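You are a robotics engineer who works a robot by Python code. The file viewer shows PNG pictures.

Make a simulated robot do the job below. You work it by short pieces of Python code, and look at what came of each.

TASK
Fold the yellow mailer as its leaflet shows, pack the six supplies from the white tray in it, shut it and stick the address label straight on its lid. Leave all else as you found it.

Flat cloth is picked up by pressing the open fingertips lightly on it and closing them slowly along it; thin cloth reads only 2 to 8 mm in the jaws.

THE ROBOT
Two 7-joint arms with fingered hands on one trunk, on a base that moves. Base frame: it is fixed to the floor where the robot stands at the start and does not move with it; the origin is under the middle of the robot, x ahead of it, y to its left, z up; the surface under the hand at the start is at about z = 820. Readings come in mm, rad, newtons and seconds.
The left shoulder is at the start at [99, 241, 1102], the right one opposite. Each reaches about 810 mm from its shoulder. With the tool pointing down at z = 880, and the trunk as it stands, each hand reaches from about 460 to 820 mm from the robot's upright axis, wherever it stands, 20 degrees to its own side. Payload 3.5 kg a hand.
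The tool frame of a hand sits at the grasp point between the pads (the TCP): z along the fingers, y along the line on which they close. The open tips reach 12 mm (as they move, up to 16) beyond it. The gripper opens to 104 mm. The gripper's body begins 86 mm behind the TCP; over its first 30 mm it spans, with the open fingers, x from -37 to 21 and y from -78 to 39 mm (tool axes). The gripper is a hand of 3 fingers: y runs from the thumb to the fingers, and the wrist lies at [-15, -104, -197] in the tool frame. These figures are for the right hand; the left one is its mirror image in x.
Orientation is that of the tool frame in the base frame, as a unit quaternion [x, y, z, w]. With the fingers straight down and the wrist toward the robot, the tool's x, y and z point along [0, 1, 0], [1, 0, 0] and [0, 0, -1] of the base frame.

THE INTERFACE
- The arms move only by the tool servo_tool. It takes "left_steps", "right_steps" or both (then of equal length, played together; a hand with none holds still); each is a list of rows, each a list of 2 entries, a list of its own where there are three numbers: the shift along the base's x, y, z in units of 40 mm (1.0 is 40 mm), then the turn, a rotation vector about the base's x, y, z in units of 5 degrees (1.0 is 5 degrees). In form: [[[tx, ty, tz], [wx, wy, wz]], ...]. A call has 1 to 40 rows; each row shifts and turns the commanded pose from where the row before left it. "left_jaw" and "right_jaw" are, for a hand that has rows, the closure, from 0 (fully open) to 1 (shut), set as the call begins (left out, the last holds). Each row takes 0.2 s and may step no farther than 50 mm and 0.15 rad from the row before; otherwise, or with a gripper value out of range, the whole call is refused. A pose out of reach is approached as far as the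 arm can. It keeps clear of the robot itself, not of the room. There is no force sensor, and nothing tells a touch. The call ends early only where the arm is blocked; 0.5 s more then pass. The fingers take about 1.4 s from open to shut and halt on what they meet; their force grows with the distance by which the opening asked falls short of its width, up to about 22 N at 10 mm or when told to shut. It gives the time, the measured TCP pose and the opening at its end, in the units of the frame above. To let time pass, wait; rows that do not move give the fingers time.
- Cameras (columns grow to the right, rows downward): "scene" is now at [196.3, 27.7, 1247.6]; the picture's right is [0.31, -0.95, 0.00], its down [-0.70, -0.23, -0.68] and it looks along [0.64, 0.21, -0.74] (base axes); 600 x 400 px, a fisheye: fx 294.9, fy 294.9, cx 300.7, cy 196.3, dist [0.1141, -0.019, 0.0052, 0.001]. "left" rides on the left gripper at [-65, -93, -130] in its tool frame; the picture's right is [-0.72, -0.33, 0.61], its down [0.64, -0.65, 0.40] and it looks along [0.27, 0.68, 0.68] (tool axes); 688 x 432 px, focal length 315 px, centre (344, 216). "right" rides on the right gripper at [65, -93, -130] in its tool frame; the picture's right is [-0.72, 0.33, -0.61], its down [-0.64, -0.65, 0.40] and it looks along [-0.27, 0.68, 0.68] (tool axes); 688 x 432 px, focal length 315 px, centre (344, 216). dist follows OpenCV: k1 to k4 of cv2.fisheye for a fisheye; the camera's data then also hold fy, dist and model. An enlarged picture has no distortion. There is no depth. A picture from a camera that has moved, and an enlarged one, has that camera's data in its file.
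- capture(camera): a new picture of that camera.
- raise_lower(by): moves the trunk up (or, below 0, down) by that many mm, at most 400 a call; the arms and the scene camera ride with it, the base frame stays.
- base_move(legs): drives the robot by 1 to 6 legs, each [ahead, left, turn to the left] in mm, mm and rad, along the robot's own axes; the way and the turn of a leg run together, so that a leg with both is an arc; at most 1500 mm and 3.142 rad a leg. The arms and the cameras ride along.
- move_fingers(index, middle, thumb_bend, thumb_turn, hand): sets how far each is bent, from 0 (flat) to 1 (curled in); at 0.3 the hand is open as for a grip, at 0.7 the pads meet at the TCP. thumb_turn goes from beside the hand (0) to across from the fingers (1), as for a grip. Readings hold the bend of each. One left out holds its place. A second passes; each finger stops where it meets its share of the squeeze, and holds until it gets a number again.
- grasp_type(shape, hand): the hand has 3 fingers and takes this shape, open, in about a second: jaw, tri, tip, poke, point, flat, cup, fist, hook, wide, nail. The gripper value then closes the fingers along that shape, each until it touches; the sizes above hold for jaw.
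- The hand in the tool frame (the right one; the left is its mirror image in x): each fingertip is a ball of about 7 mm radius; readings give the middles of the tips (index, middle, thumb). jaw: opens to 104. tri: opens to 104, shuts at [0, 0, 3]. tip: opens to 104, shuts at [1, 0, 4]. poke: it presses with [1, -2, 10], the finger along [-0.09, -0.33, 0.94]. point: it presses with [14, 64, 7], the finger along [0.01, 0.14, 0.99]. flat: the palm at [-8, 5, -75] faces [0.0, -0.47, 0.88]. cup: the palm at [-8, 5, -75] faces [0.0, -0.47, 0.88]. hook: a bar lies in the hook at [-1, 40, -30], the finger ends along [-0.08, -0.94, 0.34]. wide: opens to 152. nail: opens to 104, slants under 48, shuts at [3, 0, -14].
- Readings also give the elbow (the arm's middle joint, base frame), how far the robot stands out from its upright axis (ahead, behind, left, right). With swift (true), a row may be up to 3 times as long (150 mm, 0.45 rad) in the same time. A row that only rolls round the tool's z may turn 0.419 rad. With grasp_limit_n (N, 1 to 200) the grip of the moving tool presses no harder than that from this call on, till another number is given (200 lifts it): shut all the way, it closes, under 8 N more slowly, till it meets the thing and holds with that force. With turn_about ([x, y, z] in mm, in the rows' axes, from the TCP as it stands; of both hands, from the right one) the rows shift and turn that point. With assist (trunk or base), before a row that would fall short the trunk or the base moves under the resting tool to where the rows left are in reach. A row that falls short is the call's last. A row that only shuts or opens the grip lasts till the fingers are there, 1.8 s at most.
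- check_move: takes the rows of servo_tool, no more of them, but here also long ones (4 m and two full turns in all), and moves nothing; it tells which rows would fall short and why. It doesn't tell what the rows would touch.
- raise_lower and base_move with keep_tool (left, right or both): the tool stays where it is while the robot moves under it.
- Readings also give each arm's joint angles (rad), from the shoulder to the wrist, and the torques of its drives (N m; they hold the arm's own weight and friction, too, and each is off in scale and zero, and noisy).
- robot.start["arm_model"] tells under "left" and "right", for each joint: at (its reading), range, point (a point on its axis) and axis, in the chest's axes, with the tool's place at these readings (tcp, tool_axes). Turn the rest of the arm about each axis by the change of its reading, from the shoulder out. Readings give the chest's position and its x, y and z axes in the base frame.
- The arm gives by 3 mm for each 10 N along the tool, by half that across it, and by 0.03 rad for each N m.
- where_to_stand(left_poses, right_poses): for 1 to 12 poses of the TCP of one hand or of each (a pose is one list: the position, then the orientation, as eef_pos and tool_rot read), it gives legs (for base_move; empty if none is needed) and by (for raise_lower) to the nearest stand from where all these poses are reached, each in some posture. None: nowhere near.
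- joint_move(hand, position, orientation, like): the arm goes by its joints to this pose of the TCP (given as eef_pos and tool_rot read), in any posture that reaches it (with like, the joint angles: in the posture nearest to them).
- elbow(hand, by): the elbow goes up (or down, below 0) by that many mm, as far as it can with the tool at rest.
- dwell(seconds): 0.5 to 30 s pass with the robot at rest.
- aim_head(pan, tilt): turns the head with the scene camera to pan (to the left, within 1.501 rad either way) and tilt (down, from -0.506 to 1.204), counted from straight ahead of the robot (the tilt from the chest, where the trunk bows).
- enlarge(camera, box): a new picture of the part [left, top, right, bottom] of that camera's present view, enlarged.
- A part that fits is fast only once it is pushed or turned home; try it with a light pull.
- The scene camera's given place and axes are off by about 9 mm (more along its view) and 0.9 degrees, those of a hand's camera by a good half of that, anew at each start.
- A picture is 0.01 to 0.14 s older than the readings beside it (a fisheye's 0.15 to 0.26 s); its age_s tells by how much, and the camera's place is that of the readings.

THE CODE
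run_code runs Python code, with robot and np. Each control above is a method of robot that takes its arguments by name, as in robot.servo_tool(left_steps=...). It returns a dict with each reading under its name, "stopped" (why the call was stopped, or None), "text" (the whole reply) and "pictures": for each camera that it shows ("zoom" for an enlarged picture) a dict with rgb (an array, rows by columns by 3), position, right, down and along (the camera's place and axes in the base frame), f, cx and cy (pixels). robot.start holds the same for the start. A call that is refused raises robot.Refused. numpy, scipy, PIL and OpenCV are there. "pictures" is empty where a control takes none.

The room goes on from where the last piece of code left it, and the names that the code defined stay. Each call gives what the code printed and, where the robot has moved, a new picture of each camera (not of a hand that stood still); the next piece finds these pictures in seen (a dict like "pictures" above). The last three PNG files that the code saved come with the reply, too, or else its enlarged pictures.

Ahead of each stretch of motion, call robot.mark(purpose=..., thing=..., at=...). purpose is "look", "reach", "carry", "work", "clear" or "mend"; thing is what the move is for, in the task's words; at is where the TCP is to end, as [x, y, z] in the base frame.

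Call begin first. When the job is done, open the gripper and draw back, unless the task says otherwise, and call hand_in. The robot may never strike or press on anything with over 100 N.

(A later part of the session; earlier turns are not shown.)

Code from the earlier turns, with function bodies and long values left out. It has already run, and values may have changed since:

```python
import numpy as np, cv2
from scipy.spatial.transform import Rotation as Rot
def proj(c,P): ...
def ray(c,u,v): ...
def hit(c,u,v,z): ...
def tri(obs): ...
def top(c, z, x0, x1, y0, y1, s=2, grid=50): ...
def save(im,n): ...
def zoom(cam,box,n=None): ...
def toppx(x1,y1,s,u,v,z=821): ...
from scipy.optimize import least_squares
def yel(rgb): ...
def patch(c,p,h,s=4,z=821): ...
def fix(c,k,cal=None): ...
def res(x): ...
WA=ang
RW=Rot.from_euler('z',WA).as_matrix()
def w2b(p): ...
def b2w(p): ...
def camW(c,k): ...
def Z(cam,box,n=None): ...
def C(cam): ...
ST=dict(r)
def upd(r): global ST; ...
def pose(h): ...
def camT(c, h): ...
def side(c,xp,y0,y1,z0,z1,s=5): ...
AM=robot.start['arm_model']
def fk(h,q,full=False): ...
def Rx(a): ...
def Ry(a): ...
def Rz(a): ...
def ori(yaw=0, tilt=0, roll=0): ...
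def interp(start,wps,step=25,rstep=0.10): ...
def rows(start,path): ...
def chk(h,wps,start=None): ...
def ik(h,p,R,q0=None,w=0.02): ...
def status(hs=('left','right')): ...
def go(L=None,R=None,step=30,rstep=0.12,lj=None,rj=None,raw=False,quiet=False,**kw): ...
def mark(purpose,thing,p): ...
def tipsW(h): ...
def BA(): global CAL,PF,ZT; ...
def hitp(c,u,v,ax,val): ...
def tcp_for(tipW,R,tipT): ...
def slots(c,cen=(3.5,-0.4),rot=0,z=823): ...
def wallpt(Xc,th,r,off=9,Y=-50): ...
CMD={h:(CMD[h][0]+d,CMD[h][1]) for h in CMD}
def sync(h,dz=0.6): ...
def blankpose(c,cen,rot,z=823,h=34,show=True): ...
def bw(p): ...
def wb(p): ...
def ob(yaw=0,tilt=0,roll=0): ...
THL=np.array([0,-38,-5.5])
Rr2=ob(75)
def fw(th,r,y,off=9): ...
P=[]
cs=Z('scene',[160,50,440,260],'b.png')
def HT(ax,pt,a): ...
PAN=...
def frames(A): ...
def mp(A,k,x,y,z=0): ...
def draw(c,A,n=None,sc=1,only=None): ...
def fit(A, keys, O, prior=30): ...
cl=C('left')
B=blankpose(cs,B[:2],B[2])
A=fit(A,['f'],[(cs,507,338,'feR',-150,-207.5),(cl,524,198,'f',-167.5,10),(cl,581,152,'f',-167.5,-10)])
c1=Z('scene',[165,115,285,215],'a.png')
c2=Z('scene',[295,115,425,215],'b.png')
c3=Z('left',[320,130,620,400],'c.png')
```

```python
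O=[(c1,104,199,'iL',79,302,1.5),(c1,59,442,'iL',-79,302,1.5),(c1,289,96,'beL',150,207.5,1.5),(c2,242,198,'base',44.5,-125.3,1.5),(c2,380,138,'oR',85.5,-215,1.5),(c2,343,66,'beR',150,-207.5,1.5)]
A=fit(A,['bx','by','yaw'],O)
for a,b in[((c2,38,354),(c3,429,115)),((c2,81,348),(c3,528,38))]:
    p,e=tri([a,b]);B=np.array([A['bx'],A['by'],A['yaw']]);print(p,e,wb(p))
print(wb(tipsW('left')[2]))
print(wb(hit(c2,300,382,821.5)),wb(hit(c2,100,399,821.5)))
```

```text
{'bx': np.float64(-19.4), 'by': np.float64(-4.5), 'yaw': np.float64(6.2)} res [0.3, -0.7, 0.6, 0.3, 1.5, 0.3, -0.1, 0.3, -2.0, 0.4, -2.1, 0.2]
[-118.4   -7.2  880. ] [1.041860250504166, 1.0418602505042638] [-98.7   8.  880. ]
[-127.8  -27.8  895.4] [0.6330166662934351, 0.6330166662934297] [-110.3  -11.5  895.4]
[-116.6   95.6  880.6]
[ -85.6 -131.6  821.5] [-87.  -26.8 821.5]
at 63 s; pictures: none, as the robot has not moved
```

```python
R=ob(0,16)
r=go(L=[(tcp_for(fw(60,68,100),R,THL),R),(tcp_for(fw(52,68,100),R,THL),R)],raw=True)
c2=Z('scene',[295,115,425,215],'b.png');c3=Z('left',[320,100,688,400],'c.png')
```

```text
left p [-124.8, 83.3, 875.1] err [-0.3, -1.5, 0.4] [-0.1, 0.1, 0.6] w 60.4 bend [0.5, 0.93, 0.38, 1.0]
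   tipsW [[-91.0, 87.5, 889.9], [-143.0, 90.8, 918.9], [-164.1, 79.0, 869.1]] tipsT [[0.2, 36.8, -4.9], [9.5, -4.5, -46.8], [0.4, -39.6, -5.0]]
   q [0.51, 0.28, -0.88, 1.98, -0.29, -1.5, 0.99] tq [5.6, -1.59, 3.84, 5.35, -0.28, 0.4, 0.03] elb [-430.0, 299.0, 947.0]
at 66 s; pictures: scene, right, left, b.png, c.png
```

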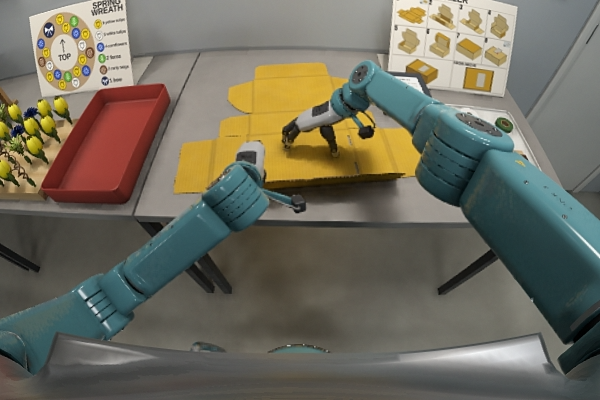

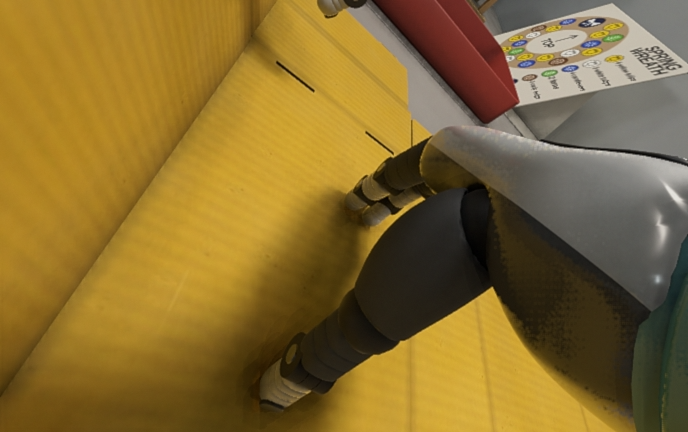

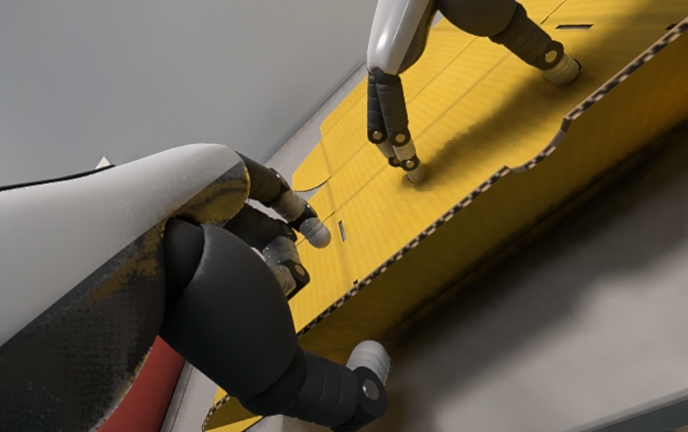

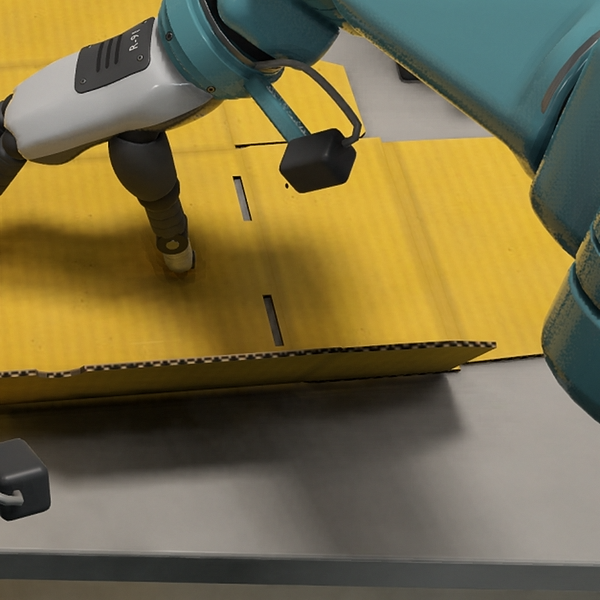

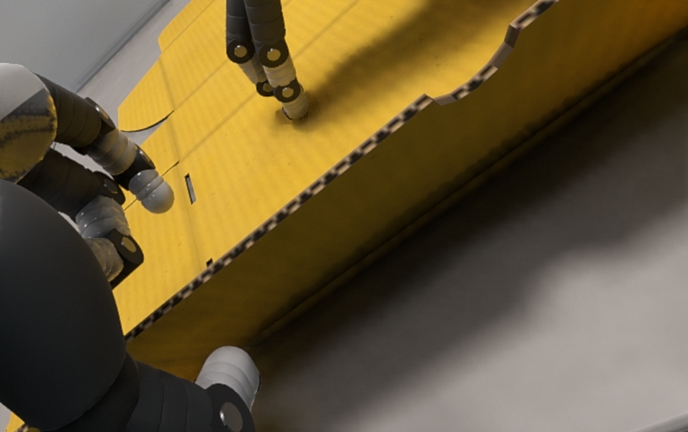

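```python
for a,b in[((c2,35,373),(c3,427,98)),((c2,82,368),(c3,514,26))]:
    p,e=tri([a,b]);q=wb(p);print(p,e,q,np.degrees(np.arctan2(q[2]-821.5,-84-q[0])),np.hypot(q[2]-821.5,-84-q[0]))
cr=C('right');A['f']=62;draw(cr,A,'a.png');draw(c3,A,'b.png');draw(c2,A,'c.png')
```

```text
[-142.8   -6.   897.3] [0.4336797960812507, 0.43367979608122775] [-122.8   11.7  897.3] 62.883552224642635 85.18467139044023
[-141.   -27.6  898.8] [0.16238570739114622, 0.16238570739108912] [-123.4   -9.9  898.8] 62.978996790848434 86.72021581465684
at 66 s; pictures: a.png, b.png, c.png
```

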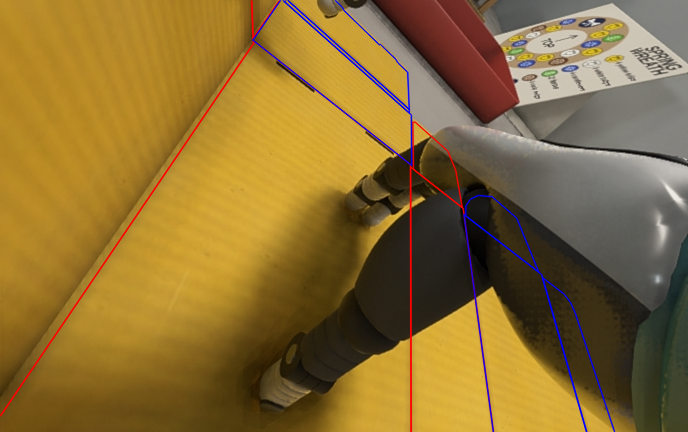

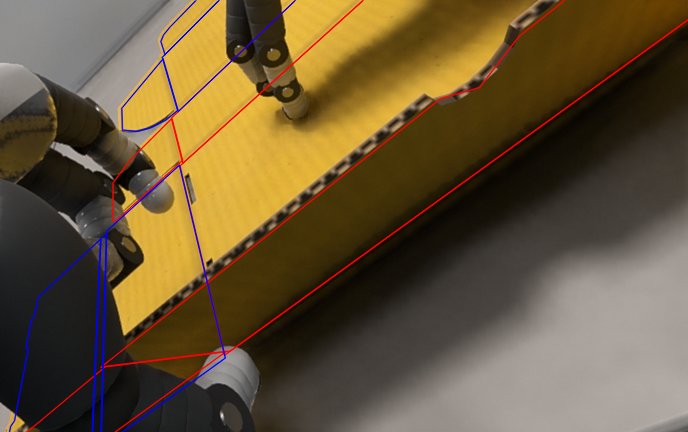

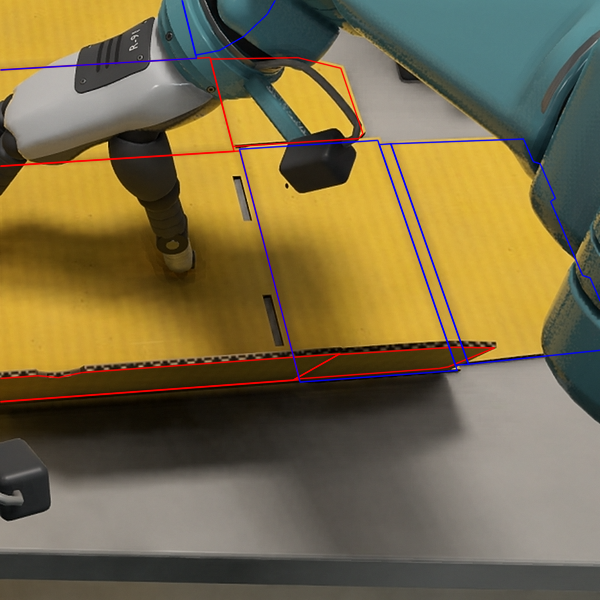

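```python
A['f']=63
def p7(p,R): return [*map(float,w2b(p)),*map(float,Rot.from_matrix(RW@R).as_quat())]
FT=np.array([2,106,-19.])
def bk(th,r,y,off=10):
    a=np.radians(th);return bw([84+r*np.cos(a)+off*np.sin(a),y,821.5+r*np.sin(a)-off*np.cos(a)])
Rs=ob(-90,15)
Lposes=[(tcp_for(bw([190,215,838]),Rs,FT),Rs),(tcp_for(bw([190,112,838]),Rs,FT),Rs)]+[(tcp_for(bk(t,100,112),Rs,FT),Rs) for t in(45,90,150)]
for nm,Rp_ in[('std',ob(0,10)),('roll40',ob(0,10,40)),('flip',ob(180,-22))]:
    Rposes=[(bw([-111,0,875]),Rp_),(bw([-111,0,975]),Rp_),(bw([-5,40,833]),ob(40,5))]
    r=robot.where_to_stand(left_poses=[p7(*p) for p in Lposes],right_poses=[p7(*p) for p in Rposes]);print(nm,r['text'])
print(b2w([*ST['robot x, y, heading'][:2],0]),ST['robot x, y, heading'][2]-WA)
```

```text
std legs: [[150.0, 225.0, 0.0], [0.0, 0.0, -0.524]]
by: -100.0
roll40 legs: [[75.0, 150.0, 0.0], [0.0, 0.0, -0.524]]
by: -300.0
flip legs: [[150.0, 75.0, 0.0], [0.0, 0.0, -0.262]]
by: -200.0
[-614.5   -5.5    0. ] 0.015389645446824363
at 66 s; pictures: scene
```

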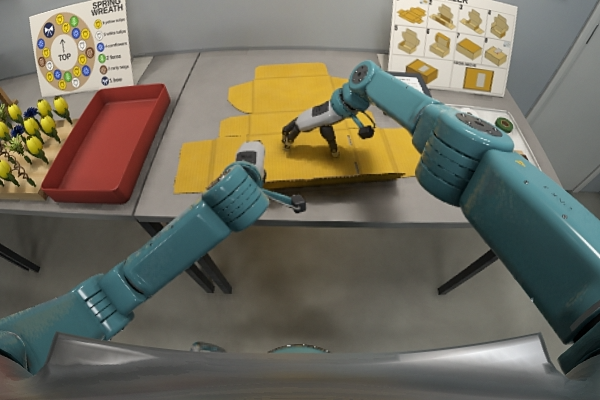

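```python
AMn={h:{k:np.array(v) for k,v in AM[h].items()} for h in AM}
for h in AMn: AMn[h]['axis']=AMn[h]['axis']/np.linalg.norm(AMn[h]['axis'],axis=1)[:,None]
def rod(a,t):
    K=np.array([[0,-a[2],a[1]],[a[2],0,-a[0]],[-a[1],a[0],0]]);return np.eye(3)+np.sin(t)*K+(1-np.cos(t))*K@K
def fkc(h,q):
    m=AMn[h];R=np.eye(3);t=np.zeros(3);pts=np.zeros((7,3));ax=np.zeros((7,3))
    for i in range(7):
        p=m['point'][i];a=m['axis'][i];pts[i]=R@p+t;ax[i]=R@a
        Ri=rod(a,q[i]-m['at'][i]);t=R@(p-Ri@p)+t;R=R@Ri
    return R@m['tcp']+t,R@m['tool_axes'].T,pts,ax
def chest(stand):
    x,y,hd,z=stand;ah=75-(z-1105)*0.286;pt=12.8-(z-1105)*0.054
    return np.array([x,y,0])+Rz(hd)@[ah,0,z],Rz(hd)@Ry(pt)
def stand_now():
    p=b2w([*ST['robot x, y, heading'][:2],0]);return (p[0],p[1],np.degrees(ST['robot x, y, heading'][2]-WA),ST['chest position'][2])
def ikc(h,p,R,stand,q0,n=60):
    pc,Rc=chest(stand);p=(p-pc)@Rc;R=Rc.T@R;rg=AMn[h]['range'];q=np.array(q0,float);mid=rg.mean(1);hw=np.ptp(rg,axis=1)/2
    for it in range(n):
        P,Rt,pts,ax=fkc(h,q);e=np.r_[(p-P)/200,cv2.Rodrigues(R@Rt.T)[0].ravel()]
        J=np.r_[np.cross(ax,P-pts).T/200,ax.T];u=(q-mid)/hw;w=1/(1+30*u**8)
        Jw=J*w;Ji=Jw.T@np.linalg.inv(Jw@J.T+2e-3*np.eye(6));g=-0.15*u**5 if it<n-10 else 0*u
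        dq=Ji@e+g-Ji@(J@g);q=np.clip(q+dq*min(1,0.4/np.abs(dq).max()),rg[:,0],rg[:,1])
    P,Rt,pts,ax=fkc(h,q);err=np.linalg.norm(p-P)+200*np.linalg.norm(cv2.Rodrigues(R@Rt.T)[0])
    return q,err,np.minimum(q-rg[:,0],rg[:,1]-q).min(),pts@Rc.T+pc
def seq(h,poses,stand,show=False):
    q=np.array(ST[h+'_joint angles']);out=[]
    for p,R in poses:
        q,e,m,pts=ikc(h,p,R,stand,q,35);d=np.hypot(*(pts[5,:2]-stand[:2]));out.append(m if e<2 else -e/100)
        if show:print(h,q.round(2).tolist(),round(e,1),round(m,2),'wrist',pts[5].round().tolist(),'elb',pts[3].round().tolist(),round(d))
    return out
Bk=B.copy()
import itertools
for drag in(0,-95):
    B=Bk+[drag,drag*0.1,0];Rs=ob(-90,15)
    Lposes=[(tcp_for(bw([190,215,838]),Rs,FT),Rs),(tcp_for(bw([190,112,838]),Rs,FT),Rs)]+[(tcp_for(bk(t,100,112),Rs,FT),Rs) for t in(90,150)]
    res_=[]
    for st in itertools.product((-615,-560,-510,-465),(0,80),(0,-15),(1215,1120,1030)):
        ml=min(seq('left',Lposes,st))
        if ml<0.1: continue
        for nm,Rp_ in[('std',ob(0,5)),('roll35',ob(0,5,35)),('flip',ob(180,-22))]:
            Rposes=([(bw([-111,0,900]),ob(130,-10))] if nm=='flip' else [])+[(bw([-111-drag,30,875]),Rp_),(bw([-111,30,950]),Rp_),(bw([-111,30,875]),Rp_)]
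            mr=min(seq('right',Rposes,st));res_.append((round(min(ml,mr),2),round(ml,2),round(mr,2),nm,st))
    print(drag);[print('  ',x) for x in sorted(res_,reverse=True)[:12]]
B=Bk
```

```text
code46:23: RuntimeWarning: divide by zero encountered in scalar divide
  dq=Ji@e+g-Ji@(J@g);q=np.clip(q+dq*min(1,0.4/np.abs(dq).max()),rg[:,0],rg[:,1])
0
   (np.float64(0.46), np.float64(0.56), np.float64(0.46), 'flip', (-465, 80, -15, 1215))
   (np.float64(0.43), np.float64(0.44), np.float64(0.43), 'flip', (-510, 80, -15, 1120))
   (np.float64(0.38), np.float64(0.48), np.float64(0.38), 'flip', (-510, 80, 0, 1030))
   (np.float64(0.37), np.float64(0.37), np.float64(0.42), 'flip', (-465, 0, 0, 1030))
   (np.float64(0.35), np.float64(0.48), np.float64(0.35), 'flip', (-465, 80, 0, 1120))
   (np.float64(0.32), np.float64(0.47), np.float64(0.32), 'flip', (-560, 80, -15, 1030))
   (np.float64(0.3), np.float64(0.47), np.float64(0.3), 'std', (-560, 80, -15, 1030))
   (np.float64(0.29), np.float64(0.39), np.float64(0.29), 'std', (-510, 0, -15, 1030))
   (np.float64(0.29), np.float64(0.29), np.float64(0.3), 'flip', (-465, 80, 0, 1030))
   (np.float64(0.27), np.float64(0.27), np.float64(0.46), 'flip', (-465, 80, -15, 1120))
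   (np.float64(0.27), np.float64(0.27), np.float64(0.36), 'flip', (-510, 80, -15, 1030))
   (np.float64(0.25), np.float64(0.25), np.float64(0.39), 'flip', (-510, 0, 0, 1030))
-95
   (np.float64(0.39), np.float64(0.39), np.float64(0.47), 'flip', (-560, 0, 0, 1120))
   (np.float64(0.39), np.float64(0.39), np.float64(0.41), 'flip', (-510, 80, -15, 1215))
   (np.float64(0.38), np.float64(0.52), np.float64(0.38), 'flip', (-615, 80, 0, 1030))
   (np.float64(0.36), np.float64(0.36), np.float64(0.42), 'flip', (-560, 0, 0, 1030))
   (np.float64(0.33), np.float64(0.55), np.float64(0.33), 'flip', (-560, 80, -15, 1215))
   (np.float64(0.33), np.float64(0.47), np.float64(0.33), 'flip', (-560, 80, 0, 1120))
   (np.float64(0.33), np.float64(0.4), np.float64(0.33), 'std', (-615, 0, -15, 1030))
   (np.float64(0.3), np.float64(0.49), np.float64(0.3), 'flip', (-465, 0, 0, 1215))
   (np.float64(0.3), np.float64(0.35), np.float64(0.3), 'flip', (-510, 0, 0, 1120))
   (np.float64(0.29), np.float64(0.3), np.float64(0.29), 'flip', (-615, 80, -15, 1030))
   (np.float64(0.28), np.float64(0.29), np.float64(0.28), 'flip', (-560, 80, 0, 1030))
   (np.float64(0.27), np.float64(0.58), np.float64(0.27), 'flip', (-510, 80, 0, 1215))
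at 66 s; pictures: none, as the robot has not moved
```

```python
mark('work','front wall of the mailer',fw(152,62,85))
P=[]
for th,r_,t in[(65,68,15),(80,68,14),(95,68,13),(108,68,12),(119,68,12),(128,68,12)]:
    R=ob(0,t);P.append((tcp_for(fw(th,r_,88),R,THL),R))
r=go(L=P,raw=True)
r=go(R=[(bw([22,-30,850]),Rr2),(bw([10,-70,930]),ob(100,-10))],step=25)
R=ob(0,12)
r=go(L=[(tcp_for(fw(th,r_,88),R,THL),R) for th,r_ in[(135,66),(142,64),(149,62),(155,61)]],raw=True)
cs=Z('scene',[200,90,420,220],'a.png')
```

```text
left p [-39.6, 80.4, 884.0] err [0.1, -1.4, 0.9] [-0.2, -0.2, 0.4] w 60.4 bend [0.5, 0.93, 0.38, 1.0]
   tipsW [[-5.0, 84.6, 896.6], [-55.0, 88.4, 928.7], [-78.0, 76.1, 880.9]] tipsT [[0.2, 36.8, -4.9], [9.5, -4.5, -46.8], [0.1, -38.4, -5.1]]
   q [0.71, 0.17, -0.78, 1.66, -0.12, -1.4, 0.88] tq [8.12, -0.89, 5.21, 4.65, -0.54, 0.87, 0.08] elb [-377.0, 270.0, 978.0]
right p [-9.0, -25.0, 832.7] err [-7.1, 48.0, -97.3] [11.4, 0.2, -24.3] w 96.1 bend [0.31, 0.3, 0.34, 0.97]
   tipsW [[-6.8, 33.2, 832.7], [10.6, 31.2, 829.8], [-17.2, -84.9, 829.6]] tipsT [[6.2, 57.9, 1.3], [-11.3, 58.3, 4.4], [-0.4, -60.5, 1.7]]
   q [1.34, -0.08, -1.39, 0.2, 1.99, -1.05, -1.41] tq [9.63, -1.76, -0.04, 1.03, -0.66, -0.55, 0.02] elb [-271.0, -188.0, 1118.0]
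left p [-25.0, 80.7, 868.9] err [-1.9, -3.0, 10.9] [-0.4, 0.6, 0.3] w 59.8 bend [0.5, 0.93, 0.38, 1.0]
   tipsW [[9.8, 84.9, 881.0], [-39.7, 88.8, 913.8], [-63.8, 78.7, 868.2]] tipsT [[0.2, 36.8, -4.9], [9.5, -4.5, -46.8], [2.4, -38.1, -7.0]]
   q [0.74, 0.16, -0.79, 1.54, -0.09, -1.32, 0.9] tq [4.33, 0.94, 2.5, -1.34, -0.14, 0.28, 0.03] elb [-368.0, 266.0, 981.0]
at 69 s; pictures: scene, left, a.png
```

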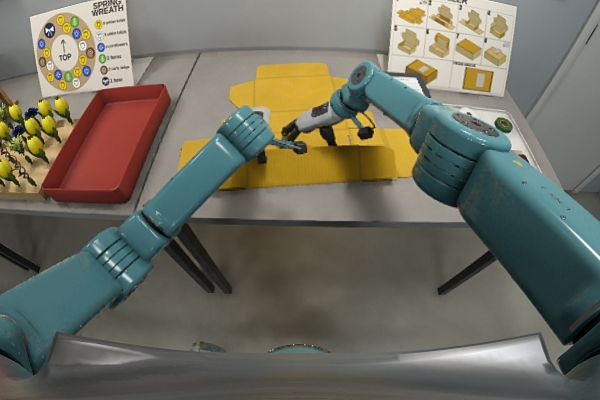

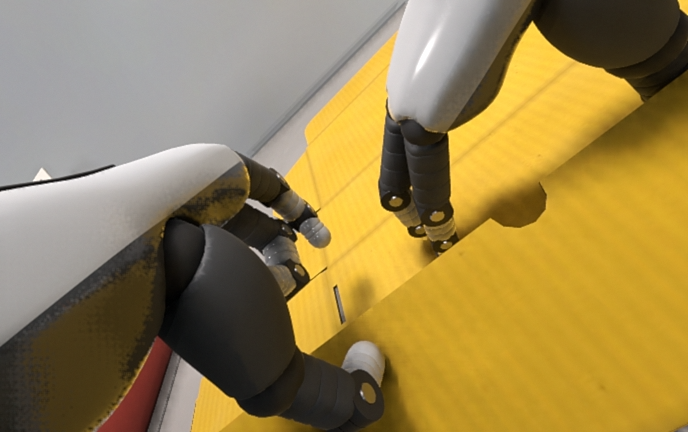

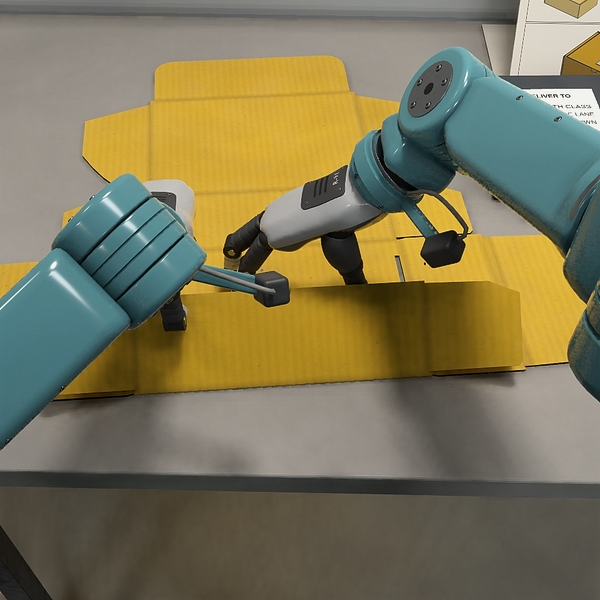

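```python
def go(L=None,R=None,step=30,rstep=0.12,lj=None,rj=None,raw=False,quiet=False,check=True,**kw):
    P={}
    if L is not None: P['left']=L if raw else interp(CMD['left'],L,step,rstep)
    if R is not None: P['right']=R if raw else interp(CMD['right'],R,step,rstep)
    n=max(len(p) for p in P.values())
    for h in P: P[h]=list(P[h])+[P[h][-1]]*(n-len(P[h]))
    for i in range(0,n,40):
        a={h+'_steps':rows(CMD[h],P[h][i:i+40]) for h in P}
        if check:
            t=robot.check_move(**a)['text']
            if 'fall short' in t: raise RuntimeError('not run: '+t)
        if lj is not None and i==0:a['left_jaw']=lj
        if rj is not None and i==0:a['right_jaw']=rj
        r=upd(robot.servo_tool(**a,**kw))
        for h in P: CMD[h]=P[h][i:i+40][-1]
        first=r['text'].split('time_s')[0].strip()
        if first: print('NOTE',first)
        if r['stopped'] or any(np.linalg.norm(pose(h)[0]-CMD[h][0])>16 for h in P):
            print('STOPPED',r['stopped'],[l for l in r['text'].split('\n') if 'short' in l or 'row' in l]);status(tuple(P))
            for h in P: CMD[h]=pose(h)
            raise RuntimeError('stopped')
    if not quiet: status(tuple(P))
    return r
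mark('mend','front wall of the mailer',fw(128,66,88))
R=ob(0,12)
r=go(L=[(tcp_for(fw(th,r_,88),R,THL),R) for th,r_ in[(142,64),(130,66)]],raw=True)
CMD['right']=pose('right')
Rw=[(CMD['right'][0]+[3,-3,30],ob(70,3)),(bw([5,-60,930]),ob(70,3))]
print(chk('right',Rw)['text'])
```

```text
left p [-39.4, 81.6, 882.6] err [-0.5, -0.3, 2.2] [-0.2, 0.0, 0.5] w 60.6 bend [0.5, 0.93, 0.38, 1.0]
   tipsW [[-4.7, 85.8, 895.0], [-54.5, 89.5, 927.4], [-77.1, 74.7, 880.1]] tipsT [[0.2, 36.8, -4.9], [9.5, -4.5, -46.8], [-2.4, -37.9, -5.5]]
   q [0.72, 0.18, -0.79, 1.64, -0.11, -1.39, 0.9] tq [7.0, -1.25, 3.64, 5.0, -0.26, 0.48, 0.11] elb [-370.0, 273.0, 976.0]
every row is in reach
right fingertips at the last pose, as now bent (base frame): [[568.0, 322.0, 925.0], [582.0, 314.0, 923.0], [508.0, 221.0, 922.0]]
at 70 s; pictures: scene, right, left
```

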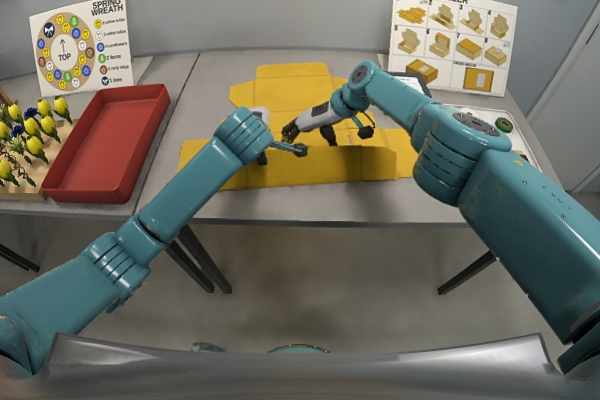

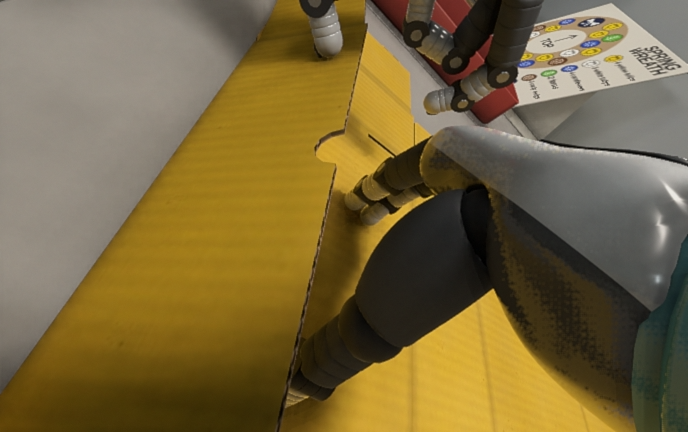

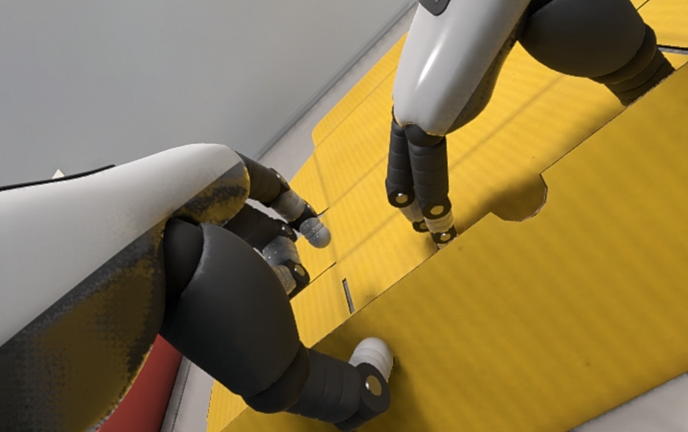

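```python
Rw=[(CMD['right'][0]+[3,-3,30],ob(73,2)),(bw([8,-60,935]),ob(73,2))]
r=go(R=Rw,step=25)
mark('work','front wall of the mailer',fw(152,62,85))
R=ob(0,12)
r=go(L=[(tcp_for(fw(th,r_,88),R,THL),R) for th,r_ in[(136,65),(143,63),(149,61),(155,60)]],raw=True)
cs=Z('scene',[200,90,420,220],'a.png');crm=C('right');tm=tipsW('left')[2]
r=go(L=[(tcp_for(fw(th,r_,88),R,THL),R) for th,r_ in[(143,62),(128,64),(112,66),(96,67),(82,68),(72,70)]],raw=True)
cs2=Z('scene',[200,90,420,220],'b.png');save(crm['rgb'],'c.png')
```

```text
right p [-7.7, -64.8, 929.7] err [-2.7, -1.5, -5.3] [-1.3, 0.5, 0.2] w 94.9 bend [0.31, 0.3, 0.34, 0.97]
   tipsW [[-3.2, -6.7, 929.1], [13.8, -8.1, 926.0], [-18.9, -123.9, 928.0]] tipsT [[6.2, 57.9, 1.3], [-10.7, 59.6, 4.3], [0.1, -60.2, 1.0]]
   q [1.47, 0.29, -1.42, 0.86, 1.89, -1.07, -0.96] tq [16.4, -0.36, 5.12, 0.94, 0.54, 0.23, 0.03] elb [-259.0, -298.0, 1152.0]
left p [-23.3, 83.1, 856.3] err [0.7, -0.4, -1.2] [-0.2, 0.0, 0.5] w 60.6 bend [0.5, 0.93, 0.38, 1.0]
   tipsW [[11.5, 87.4, 868.7], [-38.4, 91.1, 901.1], [-61.5, 78.6, 853.4]] tipsT [[0.2, 36.8, -4.9], [9.5, -4.5, -46.8], [0.0, -38.3, -5.1]]
   q [0.72, 0.16, -0.79, 1.53, -0.12, -1.29, 0.91] tq [8.26, -1.64, 4.13, 5.45, -0.33, 0.59, 0.14] elb [-375.0, 265.0, 977.0]
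left p [-103.1, 74.4, 888.6] err [1.1, -0.5, 0.8] [-0.1, -0.3, 0.4] w 60.1 bend [0.5, 0.93, 0.38, 1.0]
   tipsW [[-67.2, 79.0, 901.9], [-118.5, 82.3, 933.3], [-141.6, 69.9, 886.7]] tipsT [[0.4, 38.2, -5.3], [9.5, -4.5, -46.8], [-0.1, -38.2, -6.4]]
   q [0.6, 0.22, -0.84, 1.91, -0.18, -1.55, 0.93] tq [6.49, -1.55, 3.87, 4.88, -0.2, 0.38, 0.06] elb [-404.0, 282.0, 957.0]
at 78 s; pictures: scene, right, left, a.png, b.png, c.png
```

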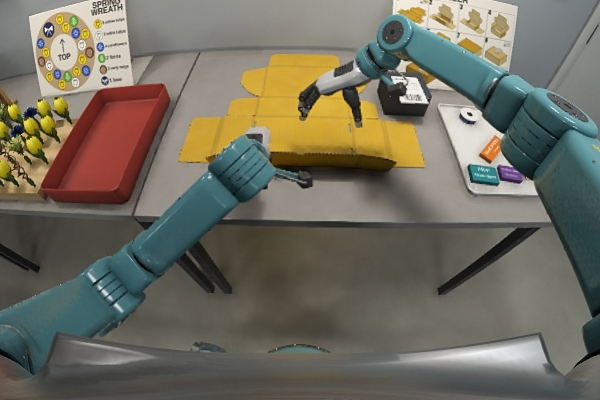

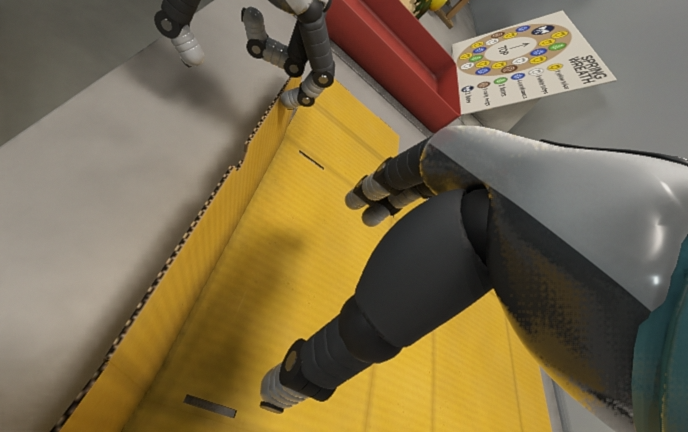

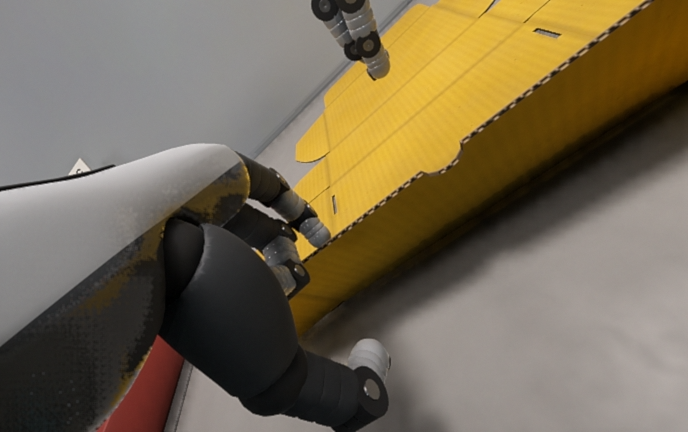

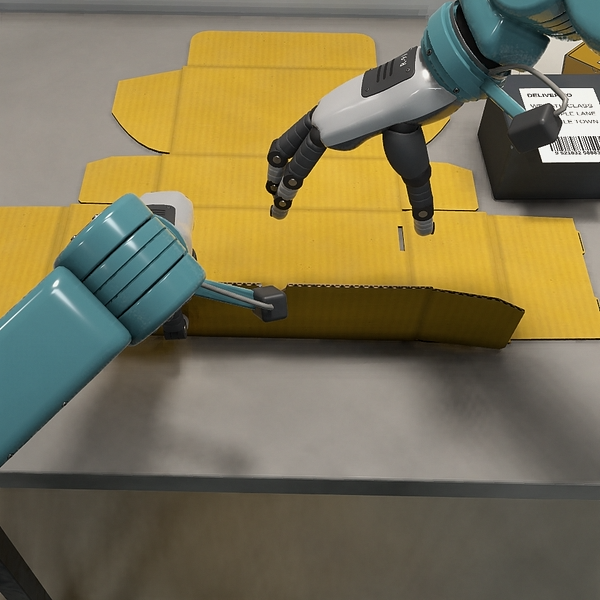

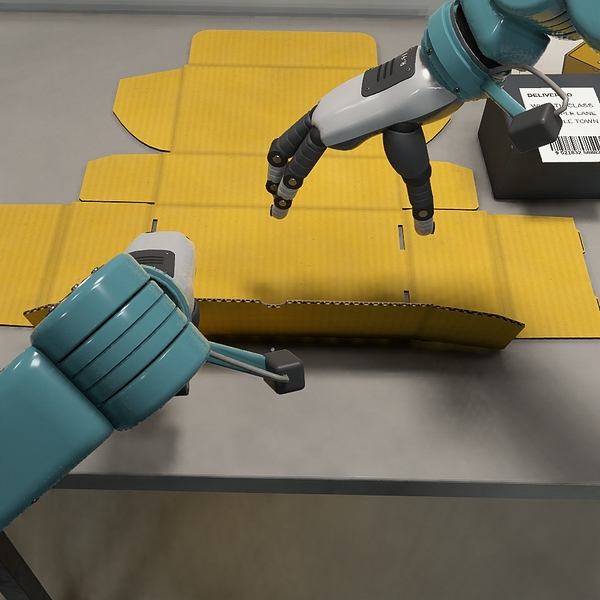

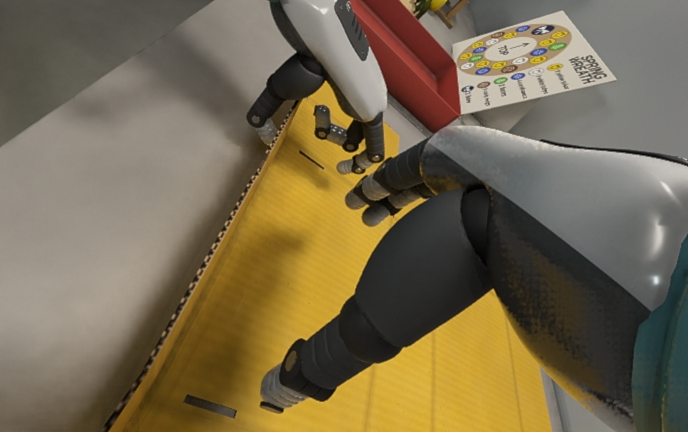

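```python
cs2=Z('scene',[170,50,430,230],'a.png');cr=C('right')
B=blankpose(cs2,(20,-5),-1,h=45)
c2=Z('scene',[310,110,430,200],'b.png')
```

```text
0.33 [46.3 82.9]; 0.93 [  82.6 -128.7]; 0.26 [-3.1 91. ]; 0.53 [  -7.1 -127.3]; -> [24.76, -8.93, 6.23] 0.0
at 81 s; pictures: a.png, b.png
```

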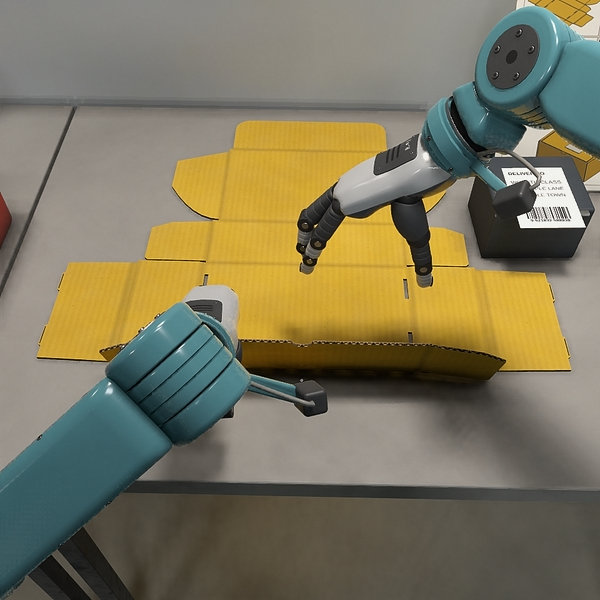

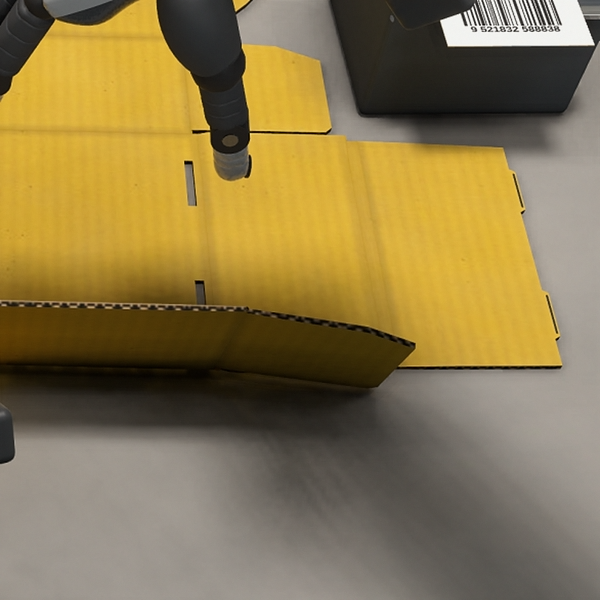

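```python
O=[(cs2,68,263,'iL',79,302,1.5),(cs2,37,357,'iL',-79,302,1.5),(c2,504,148,'iR',79,-302,1.5),(c2,562,366,'iR',-79,-302,1.5),(c2,191,183,'base',44.5,-125.3,1.5),(cs2,179,161,'wL',300,193,1.5)]
A.update(bx=38,by=-3,yaw=-1);A=fit(A,['bx','by','yaw'],O);B=np.array([A['bx'],A['by'],A['yaw']])
A['f']=80
O=[(c2,248,309,'f',-167.5,-128),(c2,415,345,'feR',-150,-207.5),(c2,378,387,'feR',-90,-206),(cs2,101,350,'feL',150*-1,207.5),(cs2,297,342,'f',-167.5,10),(cs2,314,342,'f',-167.5,-10),(cr,231,168,'f',-167.5,-10),(cr,249,141,'f',-167.5,10)]
A=fit(A,['f','feR','feL'],O)
draw(c2,A,'a.png');draw(cr,A,'b.png');draw(cs2,A,'c.png')
```

```text
{'bx': np.float64(39.0), 'by': np.float64(-3.5), 'yaw': np.float64(-0.7)} res [2.3, -0.7, 0.8, 0.3, -2.4, -0.4, -0.5, 0.2, 1.1, 0.8, -0.1, 0.5]
{'f': np.float64(68.9), 'feR': np.float64(-6.6), 'feL': np.float64(-5.5)} res [-0.2, 0.2, 0.1, 1.1, -4.8, -2.0, -0.3, -0.0, -4.4, -0.6, -1.3, -0.1, 5.3, -1.1, -0.5, 6.7]
at 81 s; pictures: a.png, b.png, c.png
```

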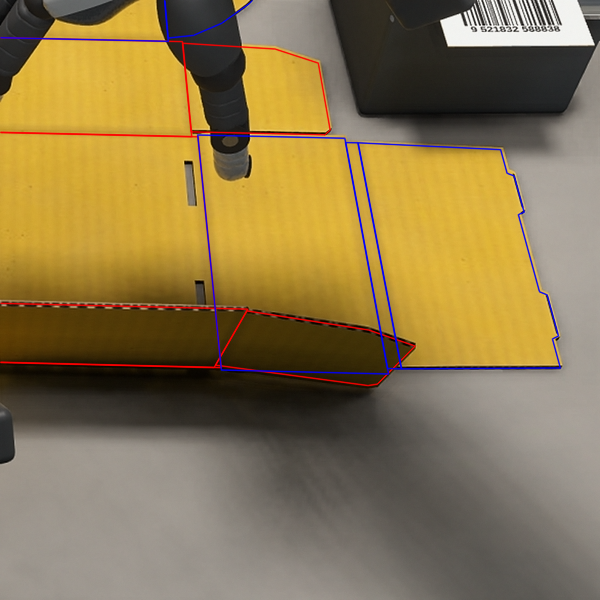

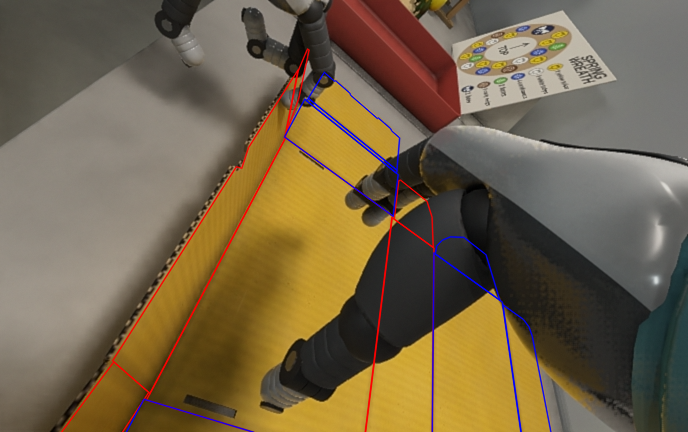

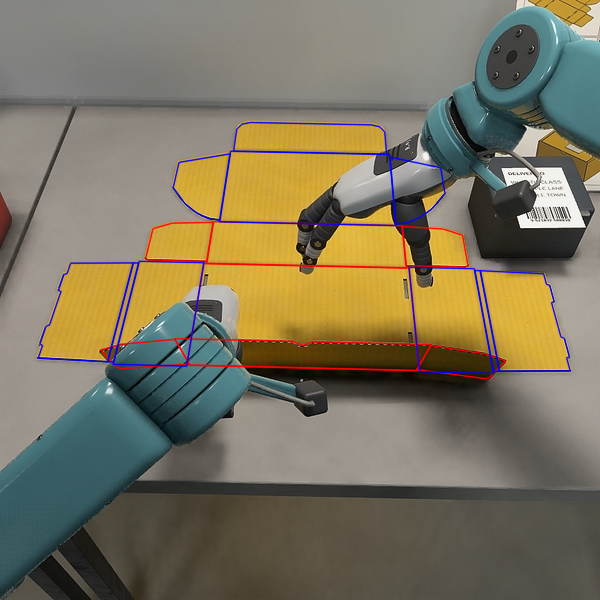

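```python
np.seterr(all='ignore')
Bk=B.copy();B=np.array([-121,0,0.]);Rs=ob(-90,15);Rh=ob(90,15)
Lposes=[(np.array([-60,250,950.]),ob(-50,10)),(tcp_for(bw([190,215,838]),Rs,FT),Rs),(tcp_for(bw([190,112,838]),Rs,FT),Rs),(tcp_for(bk(90,100,80),ob(-100,15),FT),ob(-100,15)),(tcp_for(bk(142,95,40),ob(-95,5),FT),ob(-95,5))]
Rf=ob(180,-14)
Rposes=[(np.array([-60,0,930.]),ob(130,-10)),(np.array([-57,20,880.]),Rf),(bw([-96,20,965]),Rf),(bw([-96,20,880]),Rf),(bw([-80,-40,950]),ob(135,0)),(tcp_for(bw([-15,-40,832]),Rh,FT),Rh)]
res_=[]
for st in itertools.product((-570,-540,-510,-480),(-5,40),(0.9,),(1215,1160,1110,1060)):
    ml=min(seq('left',Lposes,st));mr=min(seq('right',Rposes,st));res_.append((round(min(ml,mr),2),round(ml,2),round(mr,2),st))
[print('  ',x) for x in sorted(res_,reverse=True)[:10]]
st=sorted(res_,reverse=True)[0][3];seq('left',Lposes,st,True);seq('right',Rposes,st,True)
B=Bk
```

```text
(np.float64(0.36), np.float64(0.36), np.float64(0.36), (-540, -5, 0.9, 1060))
   (np.float64(0.33), np.float64(0.33), np.float64(0.37), (-540, 40, 0.9, 1060))
   (np.float64(0.3), np.float64(0.3), np.float64(0.38), (-510, -5, 0.9, 1110))
   (np.float64(0.26), np.float64(0.28), np.float64(0.26), (-510, -5, 0.9, 1060))
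   (np.float64(0.25), np.float64(0.25), np.float64(0.31), (-480, -5, 0.9, 1160))
   (np.float64(0.24), np.float64(0.24), np.float64(0.31), (-510, 40, 0.9, 1110))
   (np.float64(0.23), np.float64(0.23), np.float64(0.41), (-540, 40, 0.9, 1110))
   (np.float64(0.22), np.float64(0.22), np.float64(0.3), (-510, 40, 0.9, 1060))
   (np.float64(0.19), np.float64(0.19), np.float64(0.36), (-510, 40, 0.9, 1160))
   (np.float64(0.19), np.float64(0.19), np.float64(0.27), (-480, -5, 0.9, 1110))
left [1.07, 1.16, -0.38, 2.12, 1.63, -1.3, -0.09] 0.0 0.39 wrist [-137.0, 365.0, 1126.0] elb [-328.0, 511.0, 983.0] 547
left [1.52, 0.62, -1.06, 0.53, 2.07, -1.65, -1.72] 0.0 0.36 wrist [82.0, 464.0, 956.0] elb [-187.0, 395.0, 986.0] 779
left [1.37, 0.59, -0.92, 0.95, 1.94, -1.46, -1.4] 0.0 0.55 wrist [82.0, 361.0, 956.0] elb [-196.0, 391.0, 953.0] 722
left [1.41, 0.77, -0.94, 1.44, 2.06, -1.48, -1.15] 0.0 0.52 wrist [29.0, 323.0, 1039.0] elb [-220.0, 433.0, 974.0] 657
left [1.37, 0.92, -1.01, 1.99, 1.86, -1.27, -0.72] 0.0 0.52 wrist [-73.0, 263.0, 1047.0] elb [-253.0, 466.0, 978.0] 539
right [1.95, 0.25, -1.44, 1.42, 2.07, -1.51, -1.05] 0.0 0.5 wrist [-4.0, -43.0, 1142.0] elb [-132.0, -287.0, 1093.0] 537
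right [2.03, 0.01, -1.73, 1.21, 2.18, -1.65, -1.95] 0.0 0.36 wrist [-3.0, 35.0, 1097.0] elb [-133.0, -213.0, 1109.0] 538
right [2.12, 0.1, -1.41, 1.8, 2.28, -1.6, -1.36] 0.0 0.41 wrist [-163.0, 35.0, 1182.0] elb [-139.0, -241.0, 1142.0] 379
right [1.97, 0.11, -1.55, 1.89, 2.1, -1.48, -1.36] 0.0 0.51 wrist [-163.0, 35.0, 1097.0] elb [-129.0, -243.0, 1095.0] 379
right [1.77, 0.51, -1.17, 2.03, 2.14, -1.46, -0.75] 0.0 0.48 wrist [-116.0, -103.0, 1147.0] elb [-150.0, -363.0, 1048.0] 435
right [1.05, 1.1, -1.03, 2.14, 1.83, -0.89, -0.84] 0.0 0.38 wrist [-119.0, -289.0, 950.0] elb [-303.0, -500.0, 954.0] 508
at 81 s; pictures: none, as the robot has not moved
```

```python
mark('clear','front wall of the mailer',[-60,260,980])
p0,R_=CMD['left']
sync('right',1.0)
r=go(L=[(p0+[12,0,8],R_),(p0+[16,10,55],R_),(np.array([-60,270,985.]),ori(-45,10))],step=30,quiet=True)
mark('reach','front wall of the mailer',[-57,20,880])
r=upd(robot.base_move(legs=[[80,0,0]],keep_tool='both'));print(r['stopped'],r['text'].split('time_s')[0])
r=upd(robot.raise_lower(by=-135,keep_tool='both'));print(r['stopped'],r['text'].split('time_s')[0],stand_now(),r['chest axes'])
sync('left');sync('right');status()
cs=Z('scene',[130,40,470,300],'a.png');cr=C('right');draw(cr,A,'b.png');cl=C('left');draw(cl,A,'c.png')
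```

```text
None 
None  (np.float64(-536.2759071757341), np.float64(-5.9058693477047255), np.float64(0.7098743937665128), 1085.8) [[0.9155, -0.3199, -0.2441], [0.3298, 0.944, 0.0], [0.2304, -0.0805, 0.9698]]
left p [-59.9, 268.7, 985.6] err [0.0, 0.0, 0.6] [0.0, 0.0, 0.0] w 60.1 bend [0.5, 0.93, 0.38, 1.0]
   tipsW [[-33.4, 243.2, 997.4], [-62.1, 284.3, 1030.9], [-87.5, 295.8, 985.3]] tipsT [[0.4, 38.2, -5.3], [9.5, -4.5, -46.8], [-0.1, -38.2, -6.4]]
   q [0.92, 1.08, -0.15, 2.14, 1.56, -1.43, -0.02] tq [5.16, 4.07, 6.28, 0.94, 0.09, 0.66, 0.07] elb [-324.0, 503.0, 984.0]
right p [-7.1, -64.3, 928.9] err [0.0, 0.0, 0.6] [0.0, 0.0, 0.0] w 94.9 bend [0.31, 0.3, 0.34, 0.97]
   tipsW [[-2.6, -6.3, 928.4], [14.3, -7.7, 925.3], [-18.3, -123.5, 927.1]] tipsT [[6.2, 57.9, 1.3], [-10.7, 59.6, 4.3], [0.1, -60.2, 1.0]]
   q [1.8, 0.65, -1.4, 1.71, 1.8, -1.11, -0.35] tq [12.98, -0.15, 6.42, -0.2, 0.26, 0.55, 0.05] elb [-168.0, -401.0, 1082.0]
at 89 s; pictures: scene, left, a.png, b.png, c.png
```

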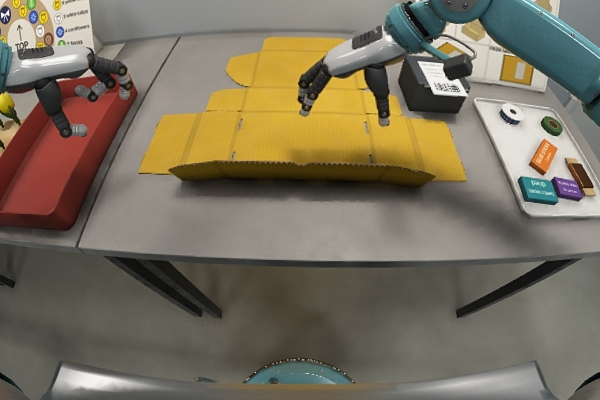

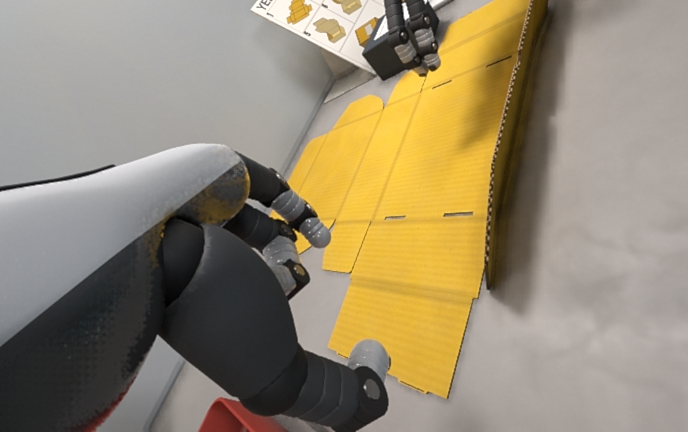

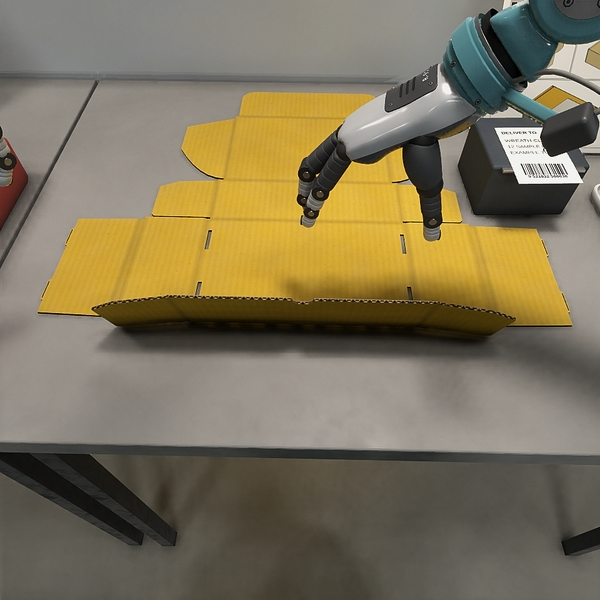

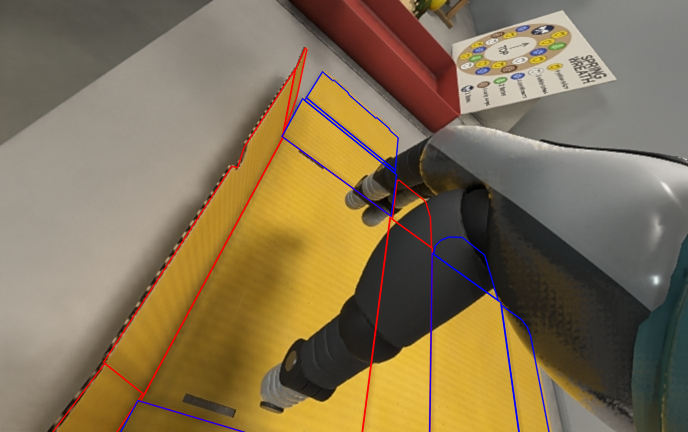

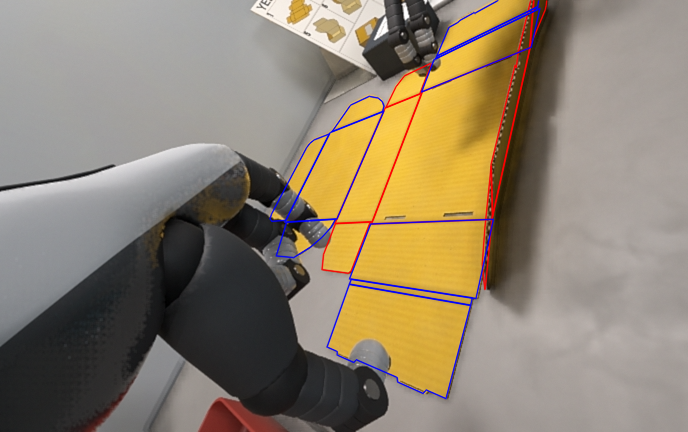

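```python
Rf=ob(180,-16)
pp=fw(69,58,15,off=0);up=-(Rf@[0,0,1])
mark('reach','front wall of the mailer',pp)
upd(robot.grasp_type(shape='flat',hand='left'));print(ST['left_fingertips'],ST['left_bend'])
r=go(R=[(np.array([-50,-15,955.]),ob(130,-8)),(pp+up*55,Rf),(pp+up*3,Rf,14)],rj=0.55,step=25,rstep=0.14)
cl=Z('left',[380,0,620,200],'a.png')
```

```text
[[-10.2, 91.1, -19.6], [11.7, 102.2, -15.8], [-50.3, 50.1, -45.0]] [0.05, 0.02, 0.34, 0.15]
right p [-67.6, 12.9, 879.8] err [-1.1, 0.1, 1.3] [-0.0, -0.0, 0.0] w 46.7 bend [0.52, 0.52, 0.52, 1.0]
   tipsW [[-96.2, 7.0, 867.3], [-95.8, 24.2, 866.6], [-37.3, 12.0, 885.6]] tipsT [[6.2, 30.9, 4.1], [-11.0, 30.9, 4.8], [0.5, -30.7, 2.8]]
   q [1.83, 0.07, -1.51, 1.36, 1.92, -1.72, -1.79] tq [13.52, 0.74, 5.98, 0.31, 0.3, -0.02, 0.09] elb [-121.0, -233.0, 1080.0]
at 95 s; pictures: scene, right, left, a.png
```

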